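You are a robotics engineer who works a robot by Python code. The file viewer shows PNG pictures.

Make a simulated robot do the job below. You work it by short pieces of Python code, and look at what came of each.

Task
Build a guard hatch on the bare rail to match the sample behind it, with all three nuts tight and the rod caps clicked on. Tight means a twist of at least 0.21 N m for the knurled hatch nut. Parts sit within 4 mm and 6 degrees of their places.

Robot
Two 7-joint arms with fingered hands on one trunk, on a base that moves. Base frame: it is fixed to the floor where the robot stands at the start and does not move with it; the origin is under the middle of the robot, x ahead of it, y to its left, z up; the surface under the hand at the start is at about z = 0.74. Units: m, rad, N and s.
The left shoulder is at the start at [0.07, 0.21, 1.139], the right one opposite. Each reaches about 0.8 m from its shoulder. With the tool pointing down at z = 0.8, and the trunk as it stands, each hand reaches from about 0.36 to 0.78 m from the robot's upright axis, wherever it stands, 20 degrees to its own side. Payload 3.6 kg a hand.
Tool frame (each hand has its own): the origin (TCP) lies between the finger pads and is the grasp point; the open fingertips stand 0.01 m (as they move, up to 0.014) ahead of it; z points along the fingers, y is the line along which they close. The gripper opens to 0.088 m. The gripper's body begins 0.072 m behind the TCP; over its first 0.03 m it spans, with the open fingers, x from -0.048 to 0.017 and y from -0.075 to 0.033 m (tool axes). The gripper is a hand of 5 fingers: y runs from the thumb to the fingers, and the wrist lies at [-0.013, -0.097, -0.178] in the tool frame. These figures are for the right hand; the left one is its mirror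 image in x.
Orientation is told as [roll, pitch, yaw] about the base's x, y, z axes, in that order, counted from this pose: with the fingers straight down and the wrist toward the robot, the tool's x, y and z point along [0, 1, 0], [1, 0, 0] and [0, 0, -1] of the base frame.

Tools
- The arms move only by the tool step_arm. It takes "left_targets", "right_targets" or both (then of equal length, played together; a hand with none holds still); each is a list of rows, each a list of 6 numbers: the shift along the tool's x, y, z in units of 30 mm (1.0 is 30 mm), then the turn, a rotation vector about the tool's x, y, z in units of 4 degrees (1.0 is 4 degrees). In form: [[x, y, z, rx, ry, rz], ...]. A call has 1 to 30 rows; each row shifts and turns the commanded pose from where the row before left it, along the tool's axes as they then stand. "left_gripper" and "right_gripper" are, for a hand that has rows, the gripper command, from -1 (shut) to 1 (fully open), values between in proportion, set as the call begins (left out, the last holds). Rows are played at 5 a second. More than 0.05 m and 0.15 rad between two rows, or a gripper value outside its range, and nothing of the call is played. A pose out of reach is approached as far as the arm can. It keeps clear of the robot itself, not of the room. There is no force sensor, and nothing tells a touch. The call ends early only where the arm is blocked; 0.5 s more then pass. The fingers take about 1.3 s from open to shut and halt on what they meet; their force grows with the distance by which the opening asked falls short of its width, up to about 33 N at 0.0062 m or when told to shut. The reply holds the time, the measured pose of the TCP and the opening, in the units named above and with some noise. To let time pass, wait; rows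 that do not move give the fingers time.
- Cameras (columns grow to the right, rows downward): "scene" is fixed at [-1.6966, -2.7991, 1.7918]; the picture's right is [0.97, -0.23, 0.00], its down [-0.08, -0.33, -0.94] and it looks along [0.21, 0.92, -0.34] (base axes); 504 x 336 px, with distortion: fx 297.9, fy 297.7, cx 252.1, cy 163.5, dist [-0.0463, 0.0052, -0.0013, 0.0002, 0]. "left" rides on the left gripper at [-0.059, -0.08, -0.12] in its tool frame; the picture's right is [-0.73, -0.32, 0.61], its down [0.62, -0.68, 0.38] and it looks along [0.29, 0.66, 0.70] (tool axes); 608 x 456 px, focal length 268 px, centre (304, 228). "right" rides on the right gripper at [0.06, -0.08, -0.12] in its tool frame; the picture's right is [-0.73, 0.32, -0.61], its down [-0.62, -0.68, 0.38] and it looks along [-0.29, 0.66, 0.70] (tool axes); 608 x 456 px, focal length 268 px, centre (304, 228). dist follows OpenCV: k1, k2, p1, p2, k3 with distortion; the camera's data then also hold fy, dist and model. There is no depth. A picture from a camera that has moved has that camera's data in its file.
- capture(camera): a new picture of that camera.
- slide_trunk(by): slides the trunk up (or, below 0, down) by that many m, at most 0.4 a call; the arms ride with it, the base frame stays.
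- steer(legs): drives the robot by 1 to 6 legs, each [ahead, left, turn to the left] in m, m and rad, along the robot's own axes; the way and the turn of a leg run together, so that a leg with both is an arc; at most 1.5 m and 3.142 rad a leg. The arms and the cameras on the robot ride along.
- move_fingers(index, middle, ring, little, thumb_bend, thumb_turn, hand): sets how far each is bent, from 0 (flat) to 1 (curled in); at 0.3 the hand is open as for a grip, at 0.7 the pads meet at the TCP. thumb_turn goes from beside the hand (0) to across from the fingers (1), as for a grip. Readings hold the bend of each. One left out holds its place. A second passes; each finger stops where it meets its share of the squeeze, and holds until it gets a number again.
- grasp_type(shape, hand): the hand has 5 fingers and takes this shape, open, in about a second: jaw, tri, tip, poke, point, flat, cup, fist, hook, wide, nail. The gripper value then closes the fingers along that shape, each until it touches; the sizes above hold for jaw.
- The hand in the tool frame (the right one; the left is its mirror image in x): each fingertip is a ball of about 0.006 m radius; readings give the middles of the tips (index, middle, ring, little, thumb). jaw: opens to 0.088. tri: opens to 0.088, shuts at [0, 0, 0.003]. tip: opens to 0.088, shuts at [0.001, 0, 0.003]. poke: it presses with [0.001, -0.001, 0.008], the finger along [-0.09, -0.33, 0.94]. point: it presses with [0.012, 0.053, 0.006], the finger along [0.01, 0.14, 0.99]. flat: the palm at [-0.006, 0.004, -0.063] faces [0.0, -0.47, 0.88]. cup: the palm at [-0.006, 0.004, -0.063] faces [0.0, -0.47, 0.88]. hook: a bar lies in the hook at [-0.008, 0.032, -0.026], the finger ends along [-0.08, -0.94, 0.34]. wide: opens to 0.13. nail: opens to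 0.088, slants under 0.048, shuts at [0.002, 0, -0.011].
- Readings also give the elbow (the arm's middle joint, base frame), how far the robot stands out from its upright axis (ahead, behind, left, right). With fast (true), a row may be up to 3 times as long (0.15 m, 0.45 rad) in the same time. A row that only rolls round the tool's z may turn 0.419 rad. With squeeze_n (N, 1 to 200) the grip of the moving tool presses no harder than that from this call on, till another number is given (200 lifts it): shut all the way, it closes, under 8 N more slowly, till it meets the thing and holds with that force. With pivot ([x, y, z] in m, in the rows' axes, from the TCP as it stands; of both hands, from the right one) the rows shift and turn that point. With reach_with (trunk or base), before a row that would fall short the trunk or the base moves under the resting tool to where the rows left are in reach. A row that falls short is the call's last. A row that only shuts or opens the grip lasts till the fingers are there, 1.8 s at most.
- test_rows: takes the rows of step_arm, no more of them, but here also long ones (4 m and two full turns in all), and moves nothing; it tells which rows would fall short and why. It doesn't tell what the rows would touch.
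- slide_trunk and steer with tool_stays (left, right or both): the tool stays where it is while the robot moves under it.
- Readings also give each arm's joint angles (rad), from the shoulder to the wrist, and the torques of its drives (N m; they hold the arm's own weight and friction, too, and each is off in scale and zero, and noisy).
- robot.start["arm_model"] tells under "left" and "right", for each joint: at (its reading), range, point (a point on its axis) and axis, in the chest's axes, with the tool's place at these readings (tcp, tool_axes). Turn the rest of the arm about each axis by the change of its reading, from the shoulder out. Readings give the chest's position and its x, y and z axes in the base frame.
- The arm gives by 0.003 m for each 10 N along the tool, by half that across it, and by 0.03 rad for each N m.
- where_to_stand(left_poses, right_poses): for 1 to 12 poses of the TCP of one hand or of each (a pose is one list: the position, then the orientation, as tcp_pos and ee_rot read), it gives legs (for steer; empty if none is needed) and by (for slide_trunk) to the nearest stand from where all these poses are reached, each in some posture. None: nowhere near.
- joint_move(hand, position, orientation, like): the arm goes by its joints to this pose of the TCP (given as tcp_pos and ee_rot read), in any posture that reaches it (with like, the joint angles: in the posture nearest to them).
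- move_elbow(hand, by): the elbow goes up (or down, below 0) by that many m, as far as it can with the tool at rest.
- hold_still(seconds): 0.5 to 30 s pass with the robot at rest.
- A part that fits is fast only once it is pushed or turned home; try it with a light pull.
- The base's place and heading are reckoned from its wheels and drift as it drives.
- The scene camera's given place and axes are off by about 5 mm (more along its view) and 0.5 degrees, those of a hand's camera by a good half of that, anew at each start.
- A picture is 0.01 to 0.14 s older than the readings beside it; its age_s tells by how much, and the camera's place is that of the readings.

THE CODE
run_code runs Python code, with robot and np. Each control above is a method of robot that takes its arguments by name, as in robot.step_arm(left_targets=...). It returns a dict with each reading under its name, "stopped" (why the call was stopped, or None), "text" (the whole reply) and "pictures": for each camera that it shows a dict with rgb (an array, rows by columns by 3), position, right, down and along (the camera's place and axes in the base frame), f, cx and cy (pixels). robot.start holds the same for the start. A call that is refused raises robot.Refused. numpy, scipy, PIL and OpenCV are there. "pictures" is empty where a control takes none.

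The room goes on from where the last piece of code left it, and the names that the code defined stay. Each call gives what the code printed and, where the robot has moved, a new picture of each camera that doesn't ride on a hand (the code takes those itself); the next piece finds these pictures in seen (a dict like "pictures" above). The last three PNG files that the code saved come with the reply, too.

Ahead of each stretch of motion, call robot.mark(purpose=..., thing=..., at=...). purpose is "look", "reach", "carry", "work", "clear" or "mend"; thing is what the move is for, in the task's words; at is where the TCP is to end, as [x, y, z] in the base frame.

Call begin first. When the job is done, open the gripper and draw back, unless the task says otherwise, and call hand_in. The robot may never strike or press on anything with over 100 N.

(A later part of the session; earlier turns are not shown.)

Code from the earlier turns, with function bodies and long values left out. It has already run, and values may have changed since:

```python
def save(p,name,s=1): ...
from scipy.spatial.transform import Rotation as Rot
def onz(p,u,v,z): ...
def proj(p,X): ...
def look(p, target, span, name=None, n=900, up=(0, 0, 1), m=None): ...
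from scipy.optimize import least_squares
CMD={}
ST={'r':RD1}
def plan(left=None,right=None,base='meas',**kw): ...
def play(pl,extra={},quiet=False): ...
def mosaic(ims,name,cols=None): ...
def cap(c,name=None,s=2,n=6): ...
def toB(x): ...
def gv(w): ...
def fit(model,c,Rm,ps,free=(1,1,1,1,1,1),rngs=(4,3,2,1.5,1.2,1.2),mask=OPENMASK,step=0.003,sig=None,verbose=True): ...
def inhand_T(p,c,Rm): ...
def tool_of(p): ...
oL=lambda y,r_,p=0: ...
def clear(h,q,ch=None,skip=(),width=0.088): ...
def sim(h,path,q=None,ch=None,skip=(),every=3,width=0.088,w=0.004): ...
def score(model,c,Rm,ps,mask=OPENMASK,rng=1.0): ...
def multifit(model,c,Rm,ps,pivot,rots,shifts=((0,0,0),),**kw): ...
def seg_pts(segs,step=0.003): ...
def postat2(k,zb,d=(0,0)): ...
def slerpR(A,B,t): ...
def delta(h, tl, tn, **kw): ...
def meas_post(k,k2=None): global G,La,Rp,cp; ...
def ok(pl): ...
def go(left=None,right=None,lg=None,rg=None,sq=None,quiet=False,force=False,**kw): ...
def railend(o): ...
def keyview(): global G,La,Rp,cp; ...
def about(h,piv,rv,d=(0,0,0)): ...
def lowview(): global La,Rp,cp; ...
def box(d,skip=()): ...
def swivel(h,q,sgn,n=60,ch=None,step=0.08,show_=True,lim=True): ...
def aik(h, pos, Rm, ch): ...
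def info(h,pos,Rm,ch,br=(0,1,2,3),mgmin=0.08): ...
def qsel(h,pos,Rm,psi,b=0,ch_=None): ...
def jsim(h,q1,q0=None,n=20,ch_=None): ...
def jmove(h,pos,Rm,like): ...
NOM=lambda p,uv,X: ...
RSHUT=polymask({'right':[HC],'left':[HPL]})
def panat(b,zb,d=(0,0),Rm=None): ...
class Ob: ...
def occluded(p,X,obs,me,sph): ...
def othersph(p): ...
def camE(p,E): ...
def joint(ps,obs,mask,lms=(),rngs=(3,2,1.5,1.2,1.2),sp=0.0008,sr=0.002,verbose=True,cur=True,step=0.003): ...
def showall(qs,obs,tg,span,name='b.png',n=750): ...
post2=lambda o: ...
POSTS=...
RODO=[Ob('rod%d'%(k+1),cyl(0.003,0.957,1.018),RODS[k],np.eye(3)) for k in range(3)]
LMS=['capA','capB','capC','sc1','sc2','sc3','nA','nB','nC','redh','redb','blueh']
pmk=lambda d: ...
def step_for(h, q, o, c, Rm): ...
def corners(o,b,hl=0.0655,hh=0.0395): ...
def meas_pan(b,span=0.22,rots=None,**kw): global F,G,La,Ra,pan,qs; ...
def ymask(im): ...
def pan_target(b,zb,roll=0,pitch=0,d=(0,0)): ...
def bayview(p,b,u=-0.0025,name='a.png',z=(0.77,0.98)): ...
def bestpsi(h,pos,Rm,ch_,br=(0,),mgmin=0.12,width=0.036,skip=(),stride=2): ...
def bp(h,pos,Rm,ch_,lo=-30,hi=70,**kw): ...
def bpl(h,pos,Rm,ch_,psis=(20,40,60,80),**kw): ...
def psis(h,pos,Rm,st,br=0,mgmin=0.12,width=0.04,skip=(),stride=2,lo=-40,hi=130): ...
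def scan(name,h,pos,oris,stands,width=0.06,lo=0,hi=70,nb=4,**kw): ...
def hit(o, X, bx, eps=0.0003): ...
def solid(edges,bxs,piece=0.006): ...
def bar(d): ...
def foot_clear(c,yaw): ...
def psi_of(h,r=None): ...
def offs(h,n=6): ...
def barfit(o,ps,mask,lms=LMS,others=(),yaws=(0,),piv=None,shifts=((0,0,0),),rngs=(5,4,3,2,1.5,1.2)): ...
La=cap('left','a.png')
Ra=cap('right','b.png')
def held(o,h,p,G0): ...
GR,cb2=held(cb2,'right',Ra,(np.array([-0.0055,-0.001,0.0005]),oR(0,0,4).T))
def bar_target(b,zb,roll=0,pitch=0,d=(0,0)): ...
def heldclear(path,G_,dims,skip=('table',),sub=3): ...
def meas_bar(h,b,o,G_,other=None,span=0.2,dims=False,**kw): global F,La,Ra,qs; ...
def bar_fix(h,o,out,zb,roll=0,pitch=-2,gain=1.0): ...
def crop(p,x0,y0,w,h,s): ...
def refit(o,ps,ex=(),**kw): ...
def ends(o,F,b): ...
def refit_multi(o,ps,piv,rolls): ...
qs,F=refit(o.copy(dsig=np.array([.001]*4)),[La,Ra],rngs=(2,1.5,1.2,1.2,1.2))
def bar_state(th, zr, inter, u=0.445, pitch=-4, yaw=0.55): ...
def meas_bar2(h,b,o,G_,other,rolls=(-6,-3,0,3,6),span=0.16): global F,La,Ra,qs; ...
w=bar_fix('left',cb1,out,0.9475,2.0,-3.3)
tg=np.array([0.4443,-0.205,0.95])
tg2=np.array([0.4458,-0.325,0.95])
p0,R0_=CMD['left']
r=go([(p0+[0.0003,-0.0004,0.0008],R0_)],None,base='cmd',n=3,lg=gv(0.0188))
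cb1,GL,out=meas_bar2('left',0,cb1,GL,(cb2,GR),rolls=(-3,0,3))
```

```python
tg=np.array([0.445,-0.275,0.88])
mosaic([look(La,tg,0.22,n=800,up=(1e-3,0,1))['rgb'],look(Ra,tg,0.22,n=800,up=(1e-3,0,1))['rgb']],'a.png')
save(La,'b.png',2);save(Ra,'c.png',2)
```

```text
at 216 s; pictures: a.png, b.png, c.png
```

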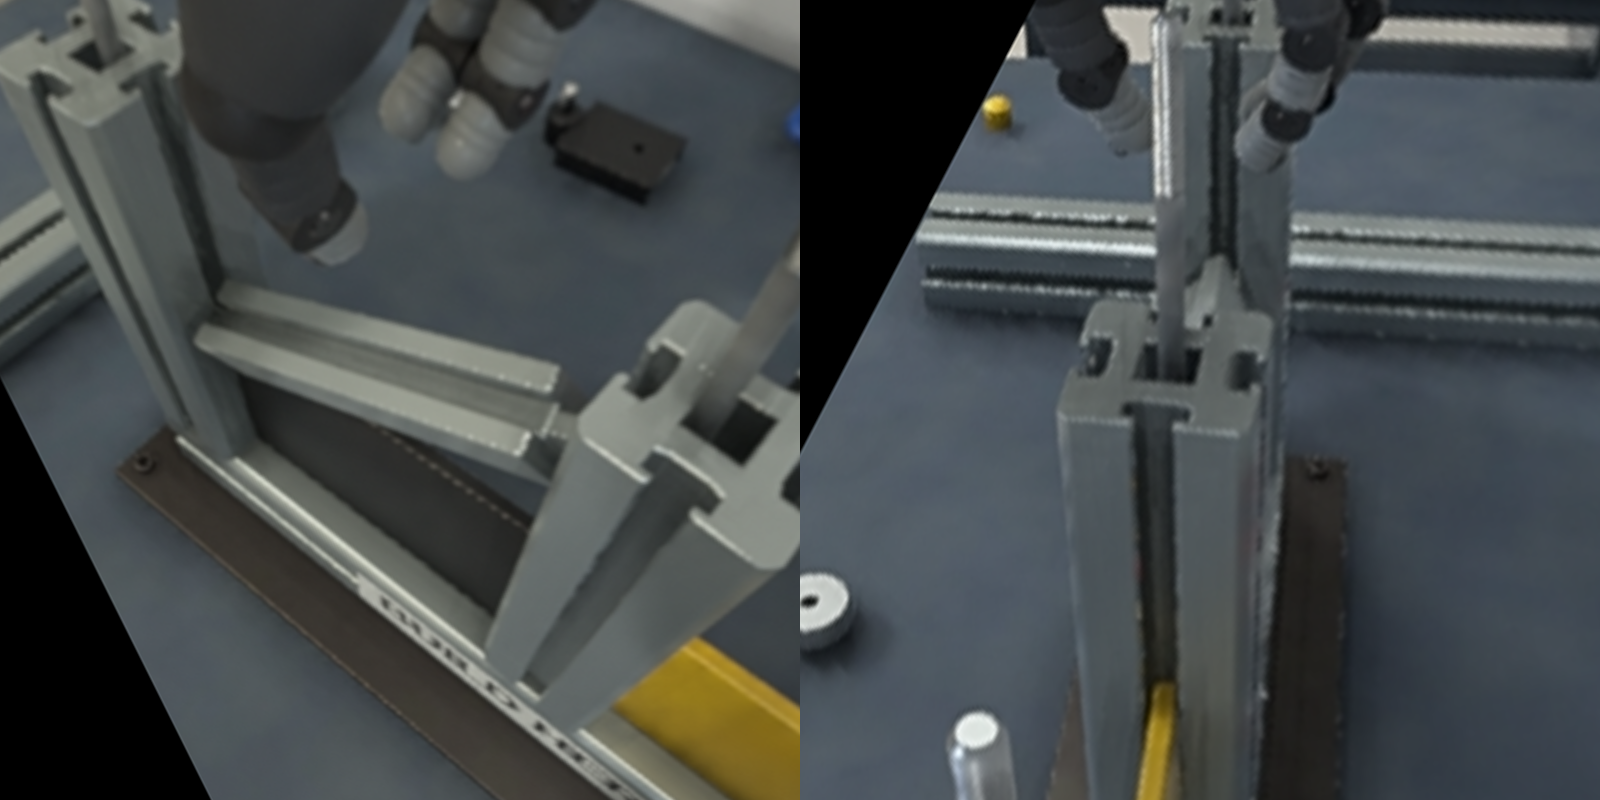

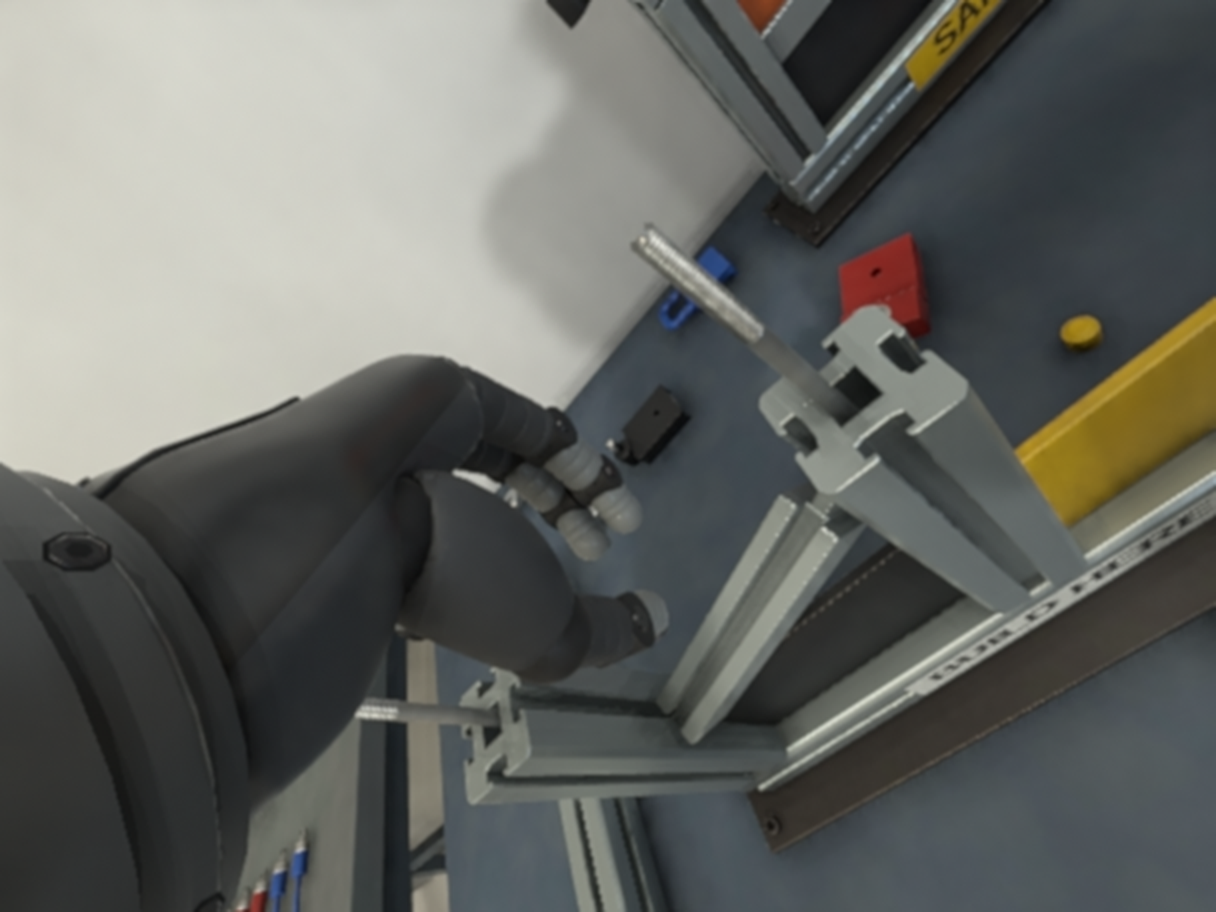

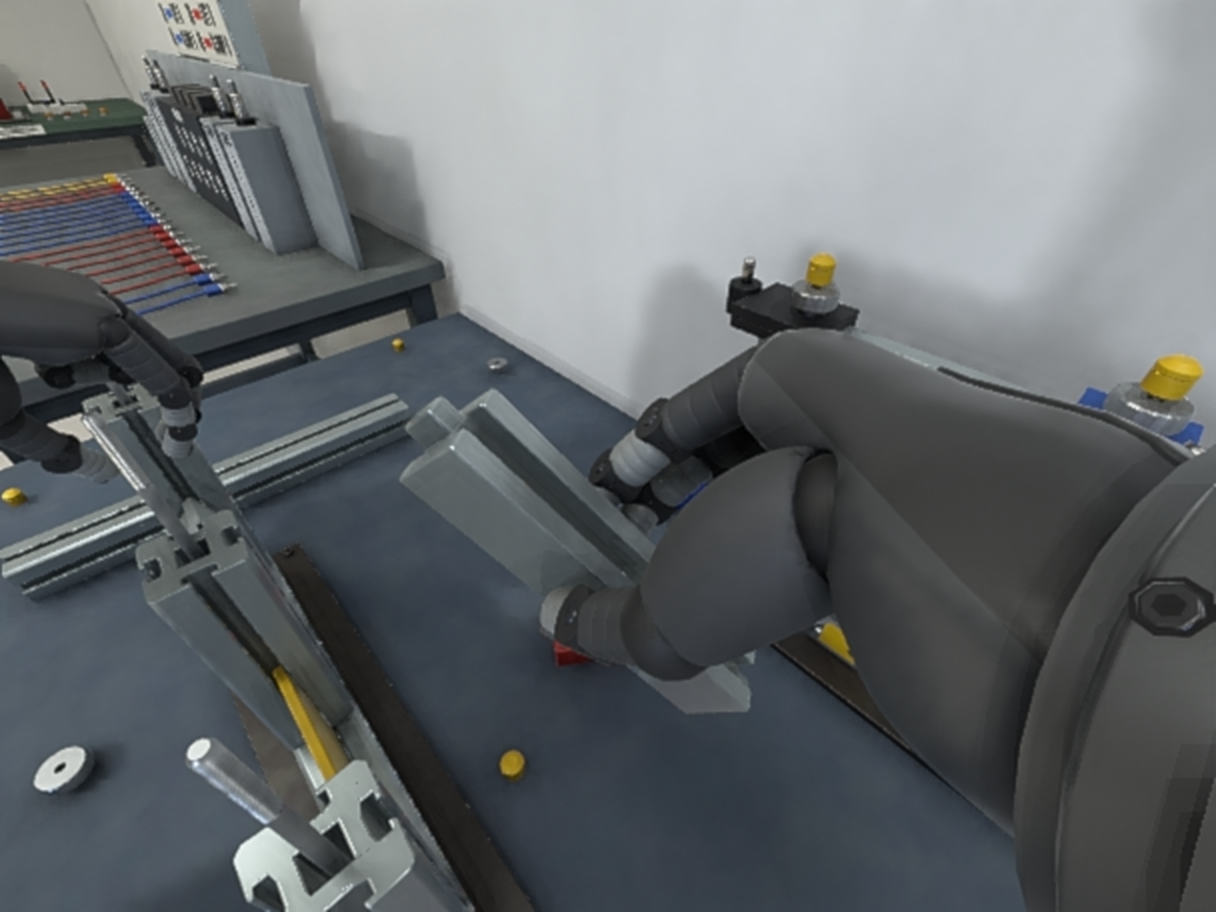

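```python
def postsfree(): return [p.copy(free=np.array((1,1,0,1,1,1),bool),sig=np.array((.003,.003,.001,.03,.03,.06))) for p in POSTS]
PF=postsfree()
c,Rm=multifit(PF[1].model(),PF[1].c,PF[1].R,[La,Ra],np.array([0.446,-0.3445,0.7885]),[(0,0,0),(1,0,0),(1.5,0,-2),(1,0,2),(1.5,0,0)],mask=RSHUT,free=(1,1,0,1,1,1))
PF[1]=PF[1].copy(c=c,R=Rm)
qs,F=joint([La,Ra],PF+RODO,RSHUT,LMS)
for px in((687,742),(660,707),(835,532),(788,499)): print(px,[onz(qs[0],px[0]/2,px[1]/2,z).round(4).tolist() for z in(0.87,0.89,0.91)])
best=[]
for th in(-12,-16,-20,-24):
  for pt in(-40,-25,-10,0):
    for zc in(0.88,0.89):
        Rm=Rot.from_euler('yx',[pt,th],degrees=True).as_matrix();tp=onz(qs[0],743/2,620/2,zc+0.012);c=tp-Rm@[0,0,0.012]
        c,Rm=fit(cb1.model(),c,Rm,qs[:1],mask=RSHUT,rngs=(6,4,3,2,1.5,1.2),verbose=False)[:2];best.append((score(cb1.model(),c,Rm,qs[:1],mask=RSHUT),c,Rm))
best.sort(key=lambda x:-x[0])
for b in best[:5]: print(round(b[0]),b[1].round(4),Rot.from_matrix(b[2]).as_euler('yxz',degrees=True).round(1))
o=cb1.copy(c=best[0][1],R=best[0][2])
showall(qs,list(F.values())+[o],tg,0.22,'a.png',n=800)
```

```text
score 239.3 [ 0.4457 -0.3467  0.8685] [ 1.31 -0.03 -2.43]
score 239.3 [ 0.4457 -0.3467  0.8685] [ 1.31 -0.03 -2.43]
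score 239.2 [ 0.4457 -0.3467  0.8685] [ 1.31 -0.03 -2.41]
E mm/mrad [[-0.8, -0.1, -0.1, 0.4, -2.2, -1.9], [-0.4, -0.4, 0.4, -0.3, -0.6, -2.2]] lm [(0, 'capB'), (0, 'redh'), (1, 'capA'), (1, 'capB'), (1, 'sc1'), (1, 'sc2'), (1, 'nA'), (1, 'nC')]
  post1 [ 0.4444 -0.1837  0.8685] rpy [-0.65 -0.55  0.22] n [130, 118]
  post2 [ 0.4457 -0.3463  0.8685] rpy [ 1.23  0.02 -2.89] n [209, 246]
  post3 [ 0.4464 -0.5043  0.8685] rpy [0.55 0.14 0.17] n [0, 107]
(687, 742) [[0.4284, -0.2066, 0.87], [0.4209, -0.221, 0.89], [0.4135, -0.2353, 0.91]]
(660, 707) [[0.447, -0.1994, 0.87], [0.4377, -0.2145, 0.89], [0.4284, -0.2296, 0.91]]
(835, 532) [[0.4603, -0.3082, 0.87], [0.4496, -0.3123, 0.89], [0.4389, -0.3164, 0.91]]
(788, 499) [[0.4853, -0.3011, 0.87], [0.4721, -0.3059, 0.89], [0.4589, -0.3107, 0.91]]
218 [ 0.4459 -0.2651  0.8852] [-21.4 -22.9   3.6]
213 [ 0.452  -0.2703  0.8856] [-39.8 -23.1   3.3]
209 [ 0.4509 -0.2714  0.885 ] [-32.2 -23.4   3.2]
209 [ 0.4509 -0.2713  0.885 ] [-32.1 -23.3   3.3]
204 [ 0.4463 -0.2722  0.8884] [-21.3 -22.2   4.1]
at 216 s; pictures: a.png
```

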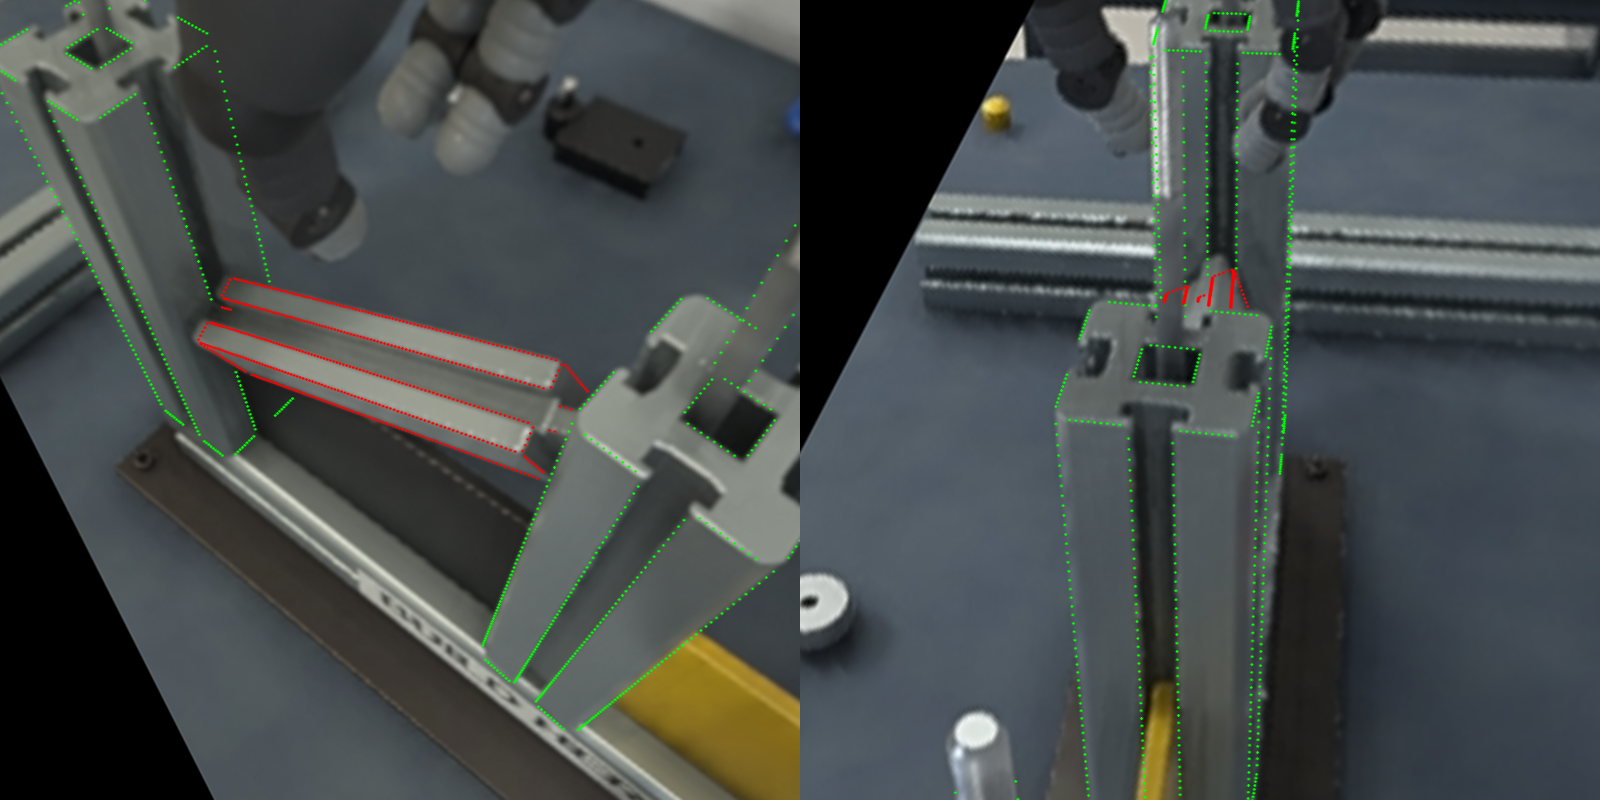

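```python
PF=[F[k] for k in('post1','post2','post3')]
res_=[]
for pt in(-20,-28,-36):
  for du,dz in((0,0),(-0.002,0.004),(0.002,-0.003)):
    Rm=Rot.from_euler('yxz',[pt,-23,3.3],degrees=True).as_matrix();o=cb1.copy(c=np.array([0.4459+du,-0.2651-dz*0.5,0.8852+dz]),R=Rm,sig=np.array((.004,.004,.004,.1,.15,.1)))
    q_,F_=joint([La,Ra],PF+RODO+[o],RSHUT,LMS,rngs=(4,3,2,1.5,1.2,1.2),verbose=False);o=F_['cb1'];res_.append((score(o.model(),o.c,o.R,q_[:1],mask=RSHUT),q_,F_))
    print(round(res_[-1][0]),o.c.round(4),Rot.from_matrix(o.R).as_euler('yxz',degrees=True).round(1),'tongue tips',[(o.c+o.R@[0,s*0.0657,0]).round(4).tolist() for s in(1,-1)])
_,qs,F=max(res_,key=lambda x:x[0]);o=F['cb1']
tl=o.c+o.R@[0,0.06,0];tr_=o.c+o.R@[0,-0.06,0]
mosaic([look(qs[0],tl,0.06,n=600,up=(1e-3,0,1))['rgb'],look(qs[0],tr_,0.06,n=600,up=(1e-3,0,1))['rgb'],look(qs[1],tl,0.06,n=600,up=(1e-3,0,1))['rgb']],'a.png')
showall(qs,list(F.values()),tl,0.06,'b.png',n=600);showall(qs[:1],list(F.values()),tr_,0.06,'c.png',n=600)
```

```text
218 [ 0.4467 -0.2661  0.8844] [-21.6 -24.3   2.6] tongue tips [[0.444, -0.2062, 0.8574], [0.4495, -0.3259, 0.9114]]
179 [ 0.443  -0.2659  0.8903] [-23.  -22.5   3.7] tongue tips [[0.439, -0.2054, 0.8652], [0.4469, -0.3265, 0.9155]]
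217 [ 0.4468 -0.2661  0.8842] [-21.5 -24.3   2.6] tongue tips [[0.444, -0.2063, 0.8572], [0.4495, -0.3259, 0.9113]]
216 [ 0.4457 -0.2648  0.8853] [-21.3 -22.3   4.1] tongue tips [[0.4413, -0.2041, 0.8604], [0.45, -0.3254, 0.9103]]
179 [ 0.443  -0.2659  0.8904] [-23.  -22.5   3.7] tongue tips [[0.439, -0.2054, 0.8652], [0.4469, -0.3265, 0.9155]]
208 [ 0.4503 -0.2627  0.8815] [-32.  -22.7   3.7] tongue tips [[0.4464, -0.2022, 0.8561], [0.4542, -0.3232, 0.9069]]
180 [ 0.443  -0.2658  0.8902] [-22.9 -22.4   3.8] tongue tips [[0.439, -0.2052, 0.8651], [0.4471, -0.3264, 0.9153]]
179 [ 0.443  -0.266   0.8904] [-23.  -22.6   3.7] tongue tips [[0.4391, -0.2054, 0.8652], [0.4469, -0.3265, 0.9156]]
217 [ 0.4468 -0.2659  0.8843] [-21.6 -24.2   2.7] tongue tips [[0.4439, -0.2061, 0.8574], [0.4496, -0.3258, 0.9112]]
at 216 s; pictures: a.png, b.png, c.png
```

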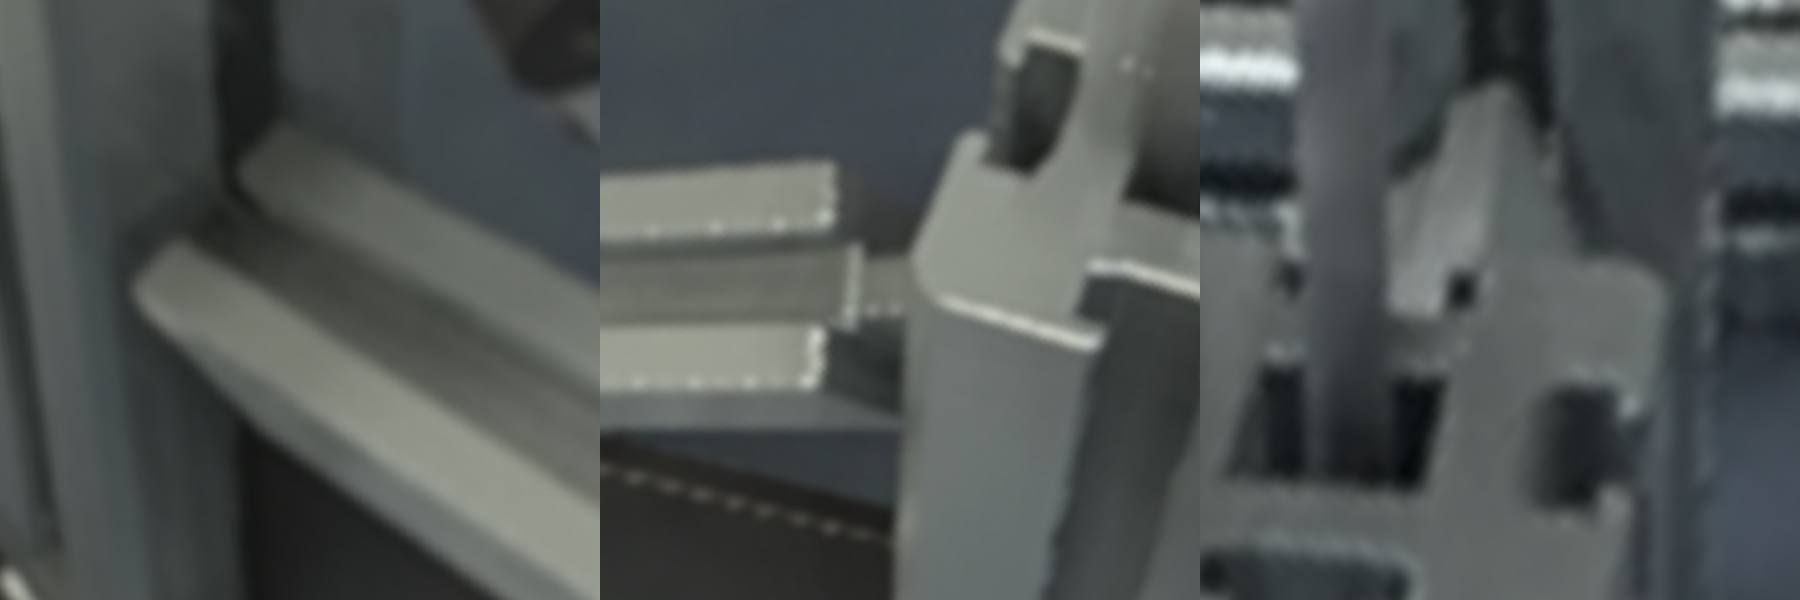

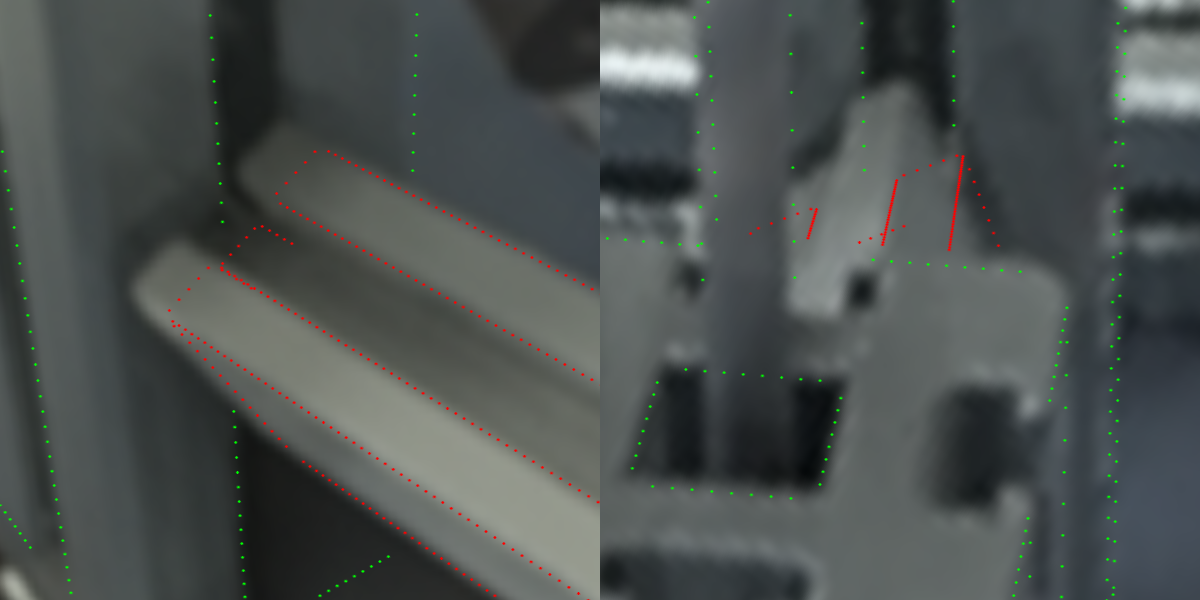

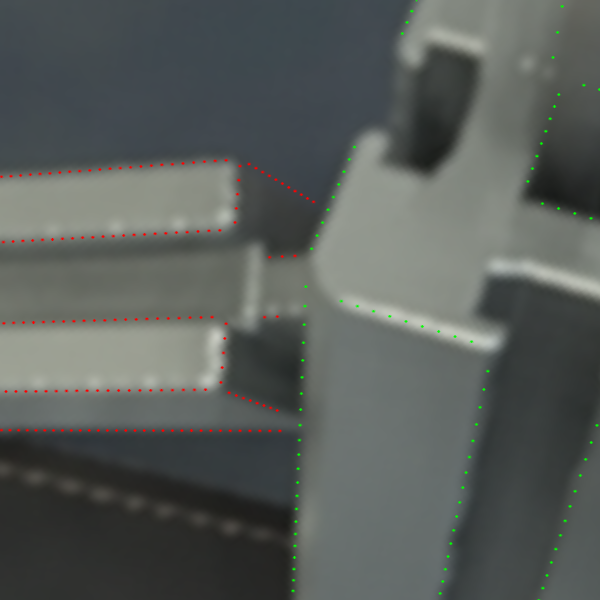

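```python
VA=look(qs[0],tl,0.06,n=600,up=(1e-3,0,1));VB=look(qs[0],tr_,0.06,n=600,up=(1e-3,0,1));VC=look(qs[1],tl,0.06,n=600,up=(1e-3,0,1))
w_,g_,l_,h_=0.01125,0.00425,0.05875,0.012
OBSV=[(VA,(w_,l_,h_),(283,120)),(VA,(g_,l_,h_),(235,175)),(VA,(-g_,l_,h_),(185,236)),(VA,(-w_,l_,h_),(128,290)),
(VB,(w_,-l_,h_),(237,158)),(VB,(g_,-l_,h_),(235,228)),(VB,(-g_,-l_,h_),(224,324)),(VB,(-w_,-l_,h_),(218,390)),(VC,(w_,l_,h_),(308,78)),(VC,(g_,l_,h_),(252,103))]
def pnp(OBSV,c,Rm):
    def res(x):
        Q=Rot.from_rotvec(x[3:]).as_matrix()@Rm;return np.concatenate([proj(v,c+x[:3]+Q@np.array(X))-uv for v,X,uv in OBSV])
    s=least_squares(res,np.zeros(6),x_scale=1e-3);print('res px',s.fun.round(0));return c+s.x[:3],Rot.from_rotvec(s.x[3:]).as_matrix()@Rm
c,Rm=pnp(OBSV,o.c,o.R);o=o.copy(c=c,R=Rm)
def desc(o):
    print(o.c.round(4),Rot.from_matrix(o.R).as_euler('yxz',degrees=True).round(1))
    for s in(1,-1): print(' tongue tip top/bot',[(o.c+o.R@[0,s*0.0657,z]).round(4).tolist() for z in(0.006,-0.006)],'body corners',[(o.c+o.R@[x,s*l_,z]).round(4).tolist() for z in(h_,-h_) for x in(-w_,w_)])
desc(o)
q_,F_=joint([La,Ra],PF+RODO+[o],RSHUT,LMS,rngs=(1.5,1.2,1.2),verbose=False);desc(F_['cb1']);print(score(o.model(),F_['cb1'].c,F_['cb1'].R,q_[:1],mask=RSHUT))
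showall(q_,list(F_.values()),tg,0.16,'a.png',n=800)
```

```text
res px [ 3. -6.  2. -6. -8.  0. -0.  3.  2. -6. -2. -0.  1. -3.  1.  9.  4.  4. -6.  5.]
[ 0.4419 -0.2679  0.8934] [-23.3 -24.1   2.3]
 tongue tip top/bot [[0.437, -0.2058, 0.8716], [0.442, -0.2101, 0.8615]] body corners [[0.4246, -0.2122, 0.8754], [0.4451, -0.2078, 0.8835], [0.4344, -0.2209, 0.8553], [0.4549, -0.2164, 0.8634]]
 tongue tip top/bot [[0.4418, -0.3256, 0.9253], [0.4467, -0.3299, 0.9153]] body corners [[0.4288, -0.3194, 0.9235], [0.4493, -0.3149, 0.9316], [0.4386, -0.328, 0.9033], [0.4591, -0.3235, 0.9115]]
[ 0.4426 -0.2671  0.8922] [-22.2 -23.8   3. ]
 tongue tip top/bot [[0.437, -0.205, 0.8708], [0.4418, -0.2092, 0.8606]] body corners [[0.4247, -0.2114, 0.8748], [0.4453, -0.2069, 0.8825], [0.4342, -0.2199, 0.8544], [0.4548, -0.2154, 0.8622]]
 tongue tip top/bot [[0.4433, -0.325, 0.9238], [0.4481, -0.3293, 0.9136]] body corners [[0.4303, -0.3188, 0.9222], [0.4509, -0.3143, 0.9299], [0.4398, -0.3273, 0.9018], [0.4605, -0.3228, 0.9096]]
127.47835977034532
at 216 s; pictures: a.png
```

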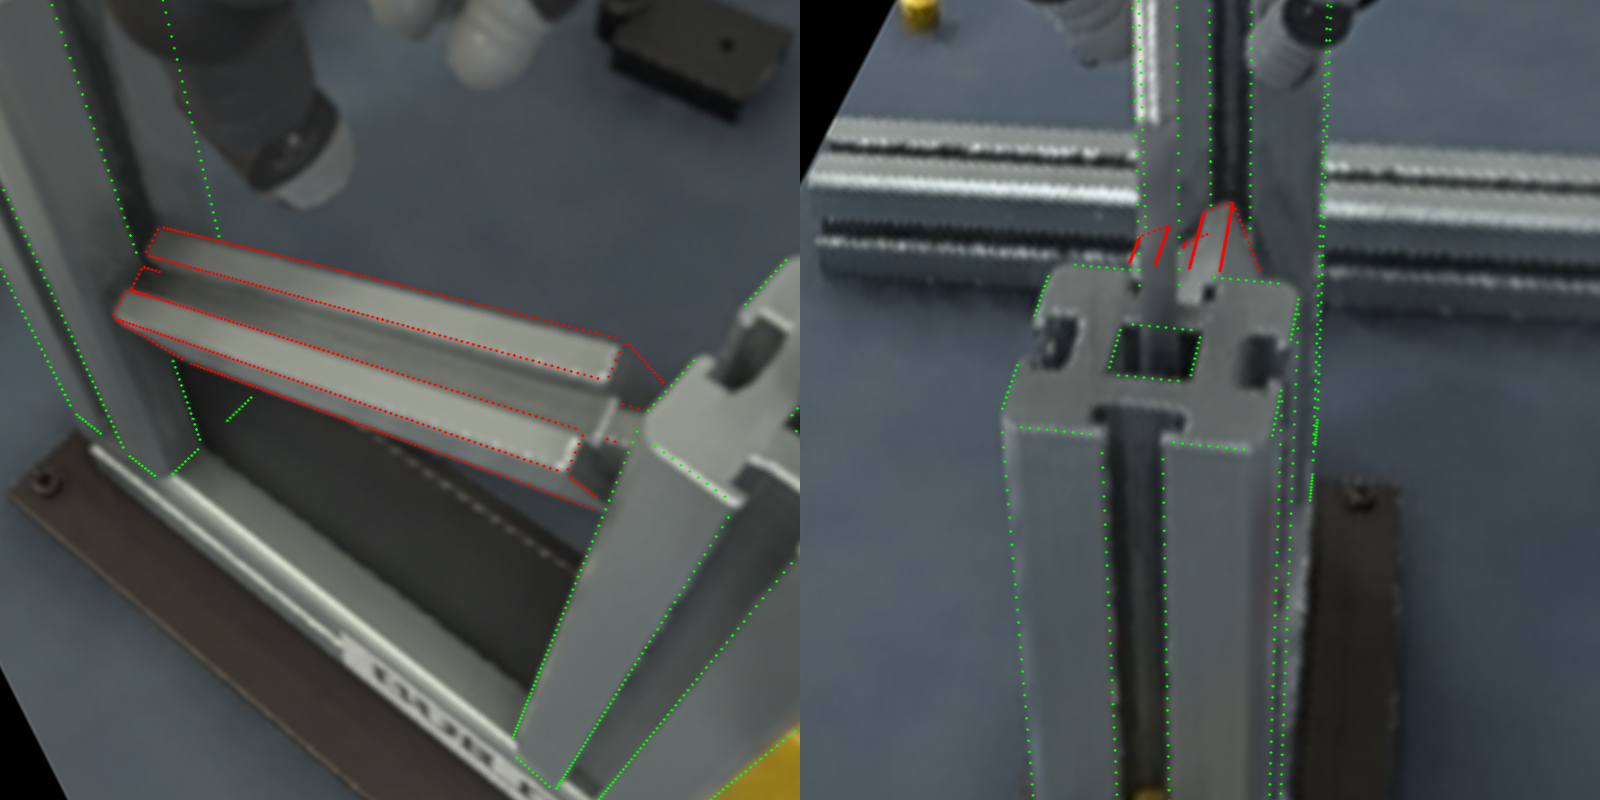

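```python
cb1=o.copy(c=(o.c+F_['cb1'].c)/2)
tL=tool_of(qs[0])[0];offL=tL-CMD['left'][0];print(offL)
Og=oL(1,0,12);g=cb1.c+[0.0,-0.0005,0.003]
robot.mark(purpose='mend',thing='crossbar',at=toB(g))
wl=[(g+[0,0,0.04]-offL,Og),(g-offL,Og)]
pl=plan(wl,None,base='cmd',v=0.014,smooth=0.008);pl['left']=[pl['left'][0]]+pl['left'];sim('left',pl['left'],width=0.046,every=0);assert ok(pl)
r=play(pl,{'left_gripper':gv(0.046)})
La=cap('left');Ra=cap('right');qs,F=joint([La,Ra],PF+RODO+[cb1],RSHUT,LMS,rngs=(2.5,2,1.5,1.2));desc(F['cb1']);print(inhand_T(qs[0],F['cb1'].c,F['cb1'].R)[0])
showall(qs,list(F.values()),cb1.c,0.16,'a.png',n=800)
```

```text
[-0.0001 -0.0004 -0.    ]
worst [((0.02, 'kn', 8), 'post1'), ((0.032, 'kn', 5), 'rod1'), ((0.034, 'thumb', 8), 'pan_k'), ((0.041, 'fing', 2), 'post2')]
left [ 0.442  -0.2686  0.8967]  err mm [-0.3 -1.   0.9] deg [-0.37 -0.2  -0.33] w 0.0458 q [-0.17  0.26 -0.6   1.8  -0.52 -0.87  0.9 ] tq [ 3.7  1.4  0.5  3.6 -0.   0.4 -0.1]
t 218.8 stopped None chest [ 0.0302 -0.3628  1.3955]
E mm/mrad [[-0.1, 0.0, 0.4, -0.4, -1.8, 1.4], [-0.4, -0.5, 0.6, -1.3, -0.4, -3.2]] lm [(0, 'nB'), (1, 'capA'), (1, 'capB'), (1, 'sc1'), (1, 'sc2'), (1, 'nA'), (1, 'nC')]
  post1 [ 0.4448 -0.1818  0.8685] rpy [-0.84 -0.24 -0.32] n [82, 86]
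  post2 [ 0.4457 -0.3462  0.8685] rpy [ 1.45  0.07 -3.04] n [184, 241]
  post3 [ 0.4464 -0.5047  0.8685] rpy [0.43 0.15 0.07] n [0, 112]
  cb1 [ 0.4422 -0.2667  0.8914] rpy [-24.69 -19.62  11.59] dims [ 22.5 117.5  24.  131.5] n [177, 95]
[ 0.4422 -0.2667  0.8914] [-21.4 -23.2   2.8]
 tongue tip top/bot [[0.437, -0.2043, 0.8707], [0.4416, -0.2085, 0.8605]] body corners [[0.4246, -0.2107, 0.8748], [0.4454, -0.2065, 0.8824], [0.4338, -0.2191, 0.8543], [0.4546, -0.2148, 0.8618]]
 tongue tip top/bot [[0.4429, -0.3249, 0.9224], [0.4475, -0.3291, 0.9122]] body corners [[0.4299, -0.3186, 0.9211], [0.4507, -0.3143, 0.9286], [0.4391, -0.327, 0.9005], [0.4599, -0.3227, 0.9081]]
[ 0.0015 -0.0012  0.0051]
at 219 s; pictures: scene, a.png
```

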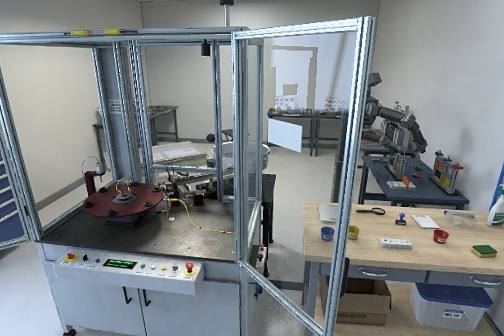

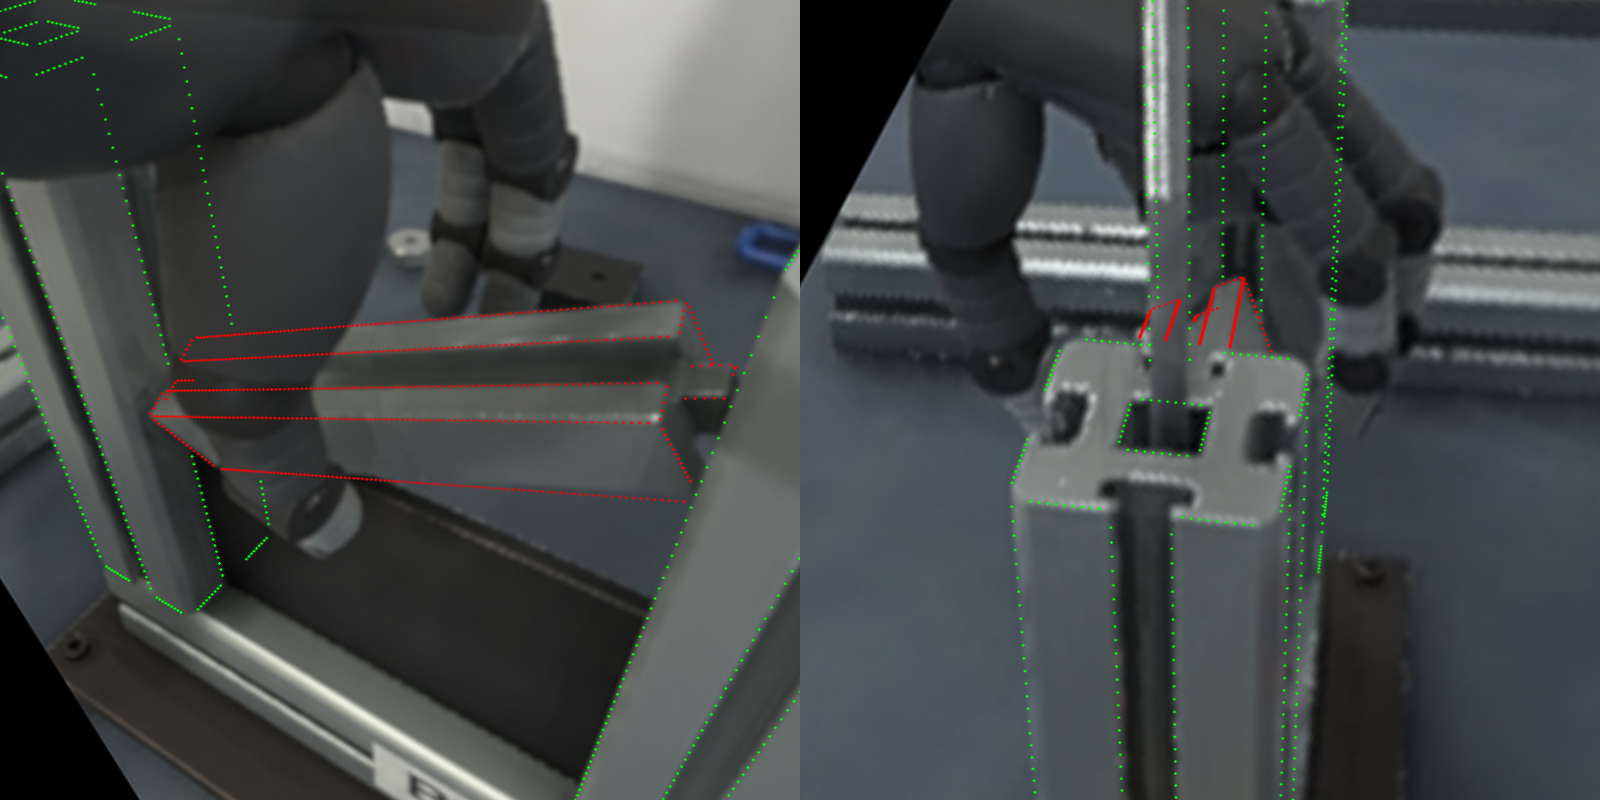

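```python
cb1=F['cb1'];PF=[F[k] for k in('post1','post2','post3')]
offL=tool_of(qs[0])[0]-CMD['left'][0]
g=np.array([0.4448,-0.2675,0.8942])
pl=plan([(g-offL,oL(0.9,0,3))],None,base='cmd',n=5,ease=False)
r=play(pl,{'left_gripper':gv(0.019)});print(r['left_fingertips'])
La=cap('left');Ra=cap('right')
best=[]
for th in(-23,-19,-15):
  for pt in(-12,-4,2):
    Rm=Rot.from_euler('yxz',[pt,th,0.6],degrees=True).as_matrix();c=tool_of(La)[0]+[0,0.001,-0.004]
    c,Rm=fit(cb1.model(),c,Rm,[La],mask=RSHUT,rngs=(5,4,3,2,1.5,1.2),verbose=False)[:2];best.append((score(cb1.model(),c,Rm,[La],mask=RSHUT),c,Rm))
best.sort(key=lambda x:-x[0]);print([round(b[0]) for b in best])
qs,F=joint([La,Ra],PF+RODO+[cb1.copy(c=best[0][1],R=best[0][2])],RSHUT,LMS,rngs=(2.5,2,1.5,1.2));desc(F['cb1']);print(inhand_T(qs[0],F['cb1'].c,F['cb1'].R)[0])
showall(qs,list(F.values()),cb1.c,0.16,'a.png',n=800)
```

```text
left [ 0.4431 -0.2677  0.894 ]  err mm [-1.7 -0.8  0.7] deg [-0.42 -0.01 -0.18] w 0.0197 q [-0.09  0.26 -0.6   1.8  -0.3  -1.03  0.78] tq [ 3.8  2.   1.4  3.4 -0.2 -0.1 -0.1]
t 221.4 stopped None chest [ 0.0301 -0.3633  1.3955]
[[-0.0082, 0.0148, 0.0032], [0.0067, 0.0156, 0.0028], [0.0219, -0.0042, -0.0554], [0.0311, -0.0047, -0.0588], [-0.0001, -0.0136, 0.0018]]
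[140, 140, 140, 140, 140, 140, 140, 86, 60]
E mm/mrad [[-0.4, -0.5, 0.6, 1.1, -1.6, 0.0], [-0.3, -0.4, 0.5, -0.4, -0.8, -2.9]] lm [(1, 'capA'), (1, 'capB'), (1, 'sc1'), (1, 'sc2'), (1, 'nA'), (1, 'nC')]
  post1 [ 0.4441 -0.1829  0.8685] rpy [-2.36  0.44  0.  ] n [77, 66]
  post2 [ 0.4455 -0.346   0.8685] rpy [1.21 0.03 0.58] n [180, 245]
  post3 [ 0.4465 -0.5046  0.8685] rpy [0.47 0.14 0.15] n [0, 109]
  cb1 [ 0.4463 -0.2663  0.8849] rpy [-17.75   0.16   2.27] dims [ 22.5 117.5  24.  131.5] n [195, 29]
[ 0.4463 -0.2663  0.8849] [  0.2 -17.7   2.3]
 tongue tip top/bot [[0.4438, -0.2019, 0.8705], [0.4439, -0.2056, 0.8591]] body corners [[0.4327, -0.2072, 0.8784], [0.4552, -0.2063, 0.8784], [0.433, -0.2145, 0.8556], [0.4554, -0.2136, 0.8555]]
 tongue tip top/bot [[0.4488, -0.327, 0.9106], [0.4489, -0.3306, 0.8992]] body corners [[0.4373, -0.319, 0.9142], [0.4597, -0.3181, 0.9142], [0.4375, -0.3263, 0.8914], [0.46, -0.3254, 0.8913]]
[0.0012 0.0017 0.0095]
at 221 s; pictures: scene, a.png
```

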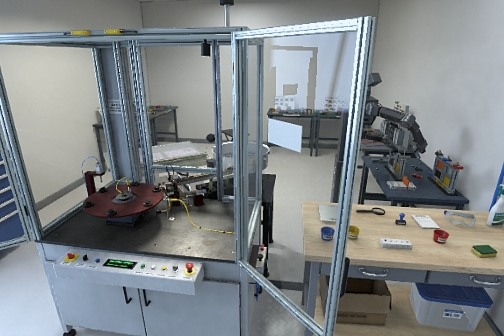

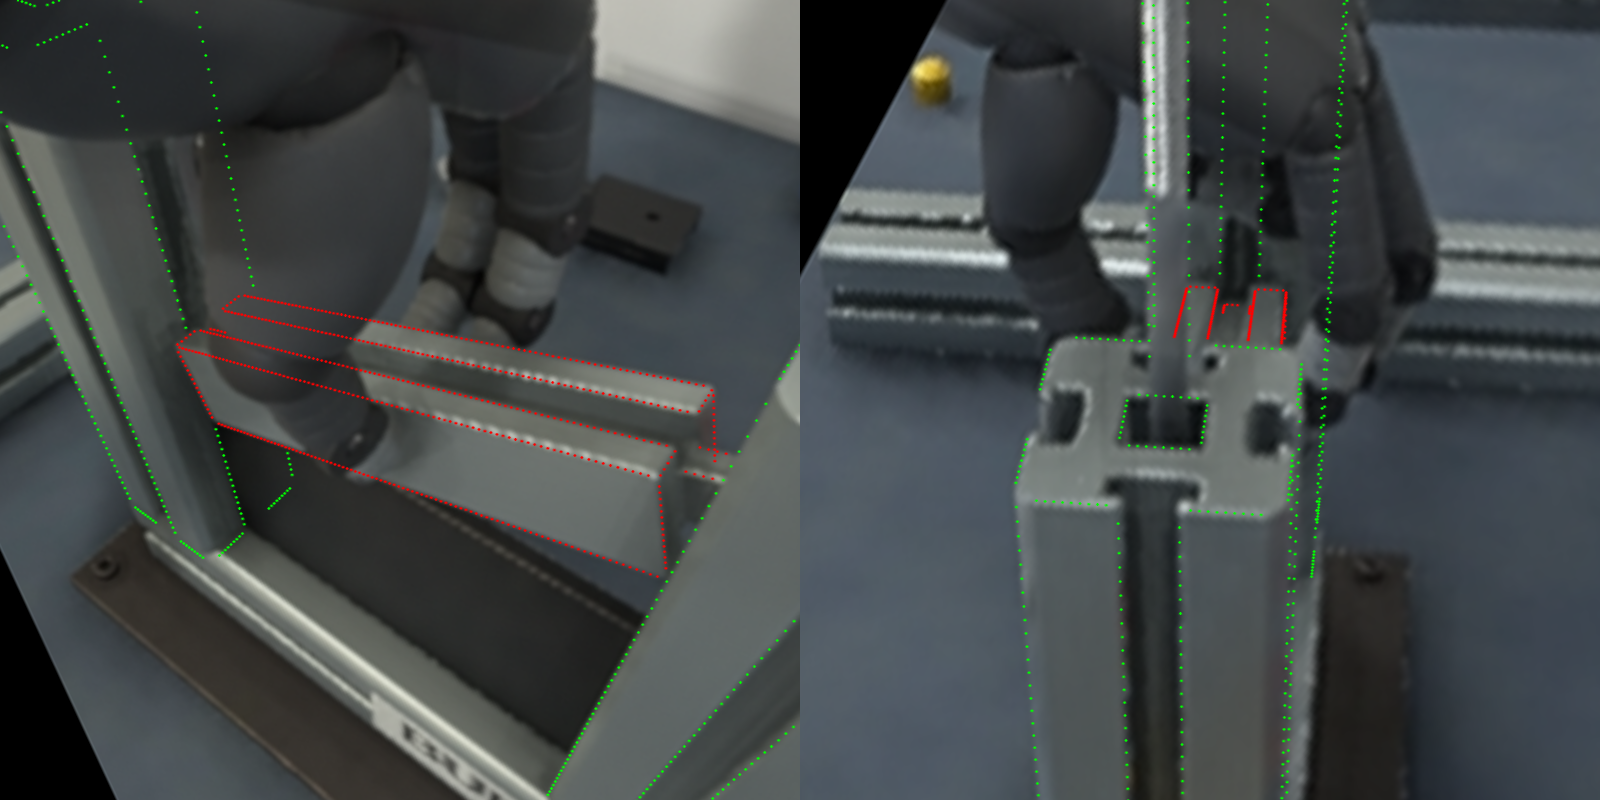

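```python
cb1=F['cb1'];t0=tool_of(qs[0])[0];offL=t0-CMD['left'][0];tb=cb1.R.T@(t0-cb1.c);print(tb)
def lvl(th,hr,dz=0):
    Rm=Rot.from_euler('xz',[th,0.9],degrees=True).as_matrix();c=np.array([0.4462,-0.2648,0.866+0.0610*np.sin(np.radians(-th))+dz])
    return (c+Rm@tb-offL,Rot.from_euler('x',hr,degrees=True).as_matrix()@oL(0.9,0,3)),c,Rm
w,c,Rm=lvl(-9,5,0.0005);print(w[0]-CMD['left'][0])
r=go([w],None,base='cmd',n=4,ease=False)
def meas_in(c,Rm,h='left',o=None,rolls=(-4,0,4)):
    global La,Ra,qs,F
    La=cap('left');Ra=cap('right');ps=[La,Ra] if h=='left' else [Ra,La]
    o=refit_multi(o.copy(c=c,R=Rm),ps[:1],c,rolls)
    qs,F=joint(ps,postsfree()+RODO+[o],RSHUT,LMS,rngs=(4,3,2,1.5,1.2));desc(F[o.name]);print(inhand_T(qs[0],F[o.name].c,F[o.name].R)[0])
    showall(qs,list(F.values()),c,0.16,'a.png',n=800);return F[o.name]
cb1=meas_in(c,Rm,o=cb1)
```

```text
[-0.0023 -0.0039  0.0086]
[-0.0002  0.0001 -0.0091]
left [ 0.4444 -0.2667  0.8853]  err mm [-0.2  0.1  1.1] deg [-0.24 -0.49 -0.18] w 0.0203 q [-0.08  0.23 -0.62  1.75 -0.4  -1.06  0.78] tq [ 2.4  0.8  0.7  1.4  0.1 -0.4 -0.1]
t 222.8 stopped None chest [ 0.0301 -0.3632  1.3969]
[(74, -4), (40, 4), (38, 0)]
E mm/mrad [[-1.1, -0.7, -1.5, 1.3, -1.4, -0.1], [-0.3, -0.4, 0.5, 0.1, -1.0, -2.0]] lm [(1, 'capA'), (1, 'capB'), (1, 'sc1'), (1, 'sc2'), (1, 'nA'), (1, 'nC')]
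  post1 [ 0.4438 -0.1843  0.8685] rpy [-2.71  0.55 -0.49] n [71, 75]
  post2 [ 0.4453 -0.346   0.8685] rpy [1.32 0.06 1.18] n [175, 214]
  post3 [ 0.4475 -0.5031  0.8685] rpy [ 1.33 -0.66  0.25] n [0, 108]
  cb1 [ 0.4449 -0.2688  0.8804] rpy [-19.85  -1.8   -0.06] dims [ 22.5 117.5  24.  131.5] n [111, 17]
[ 0.4449 -0.2688  0.8804] [ -1.9 -19.8  -0.7]
 tongue tip top/bot [[0.4455, -0.2049, 0.8638], [0.4458, -0.209, 0.8525]] body corners [[0.434, -0.2094, 0.8714], [0.4564, -0.2095, 0.8721], [0.4347, -0.2176, 0.8489], [0.4571, -0.2176, 0.8496]]
 tongue tip top/bot [[0.4439, -0.3285, 0.9084], [0.4443, -0.3326, 0.8971]] body corners [[0.4326, -0.32, 0.9113], [0.4551, -0.32, 0.912], [0.4333, -0.3281, 0.8887], [0.4558, -0.3281, 0.8894]]
[-0.0024 -0.      0.0069]
at 223 s; pictures: scene, a.png
```

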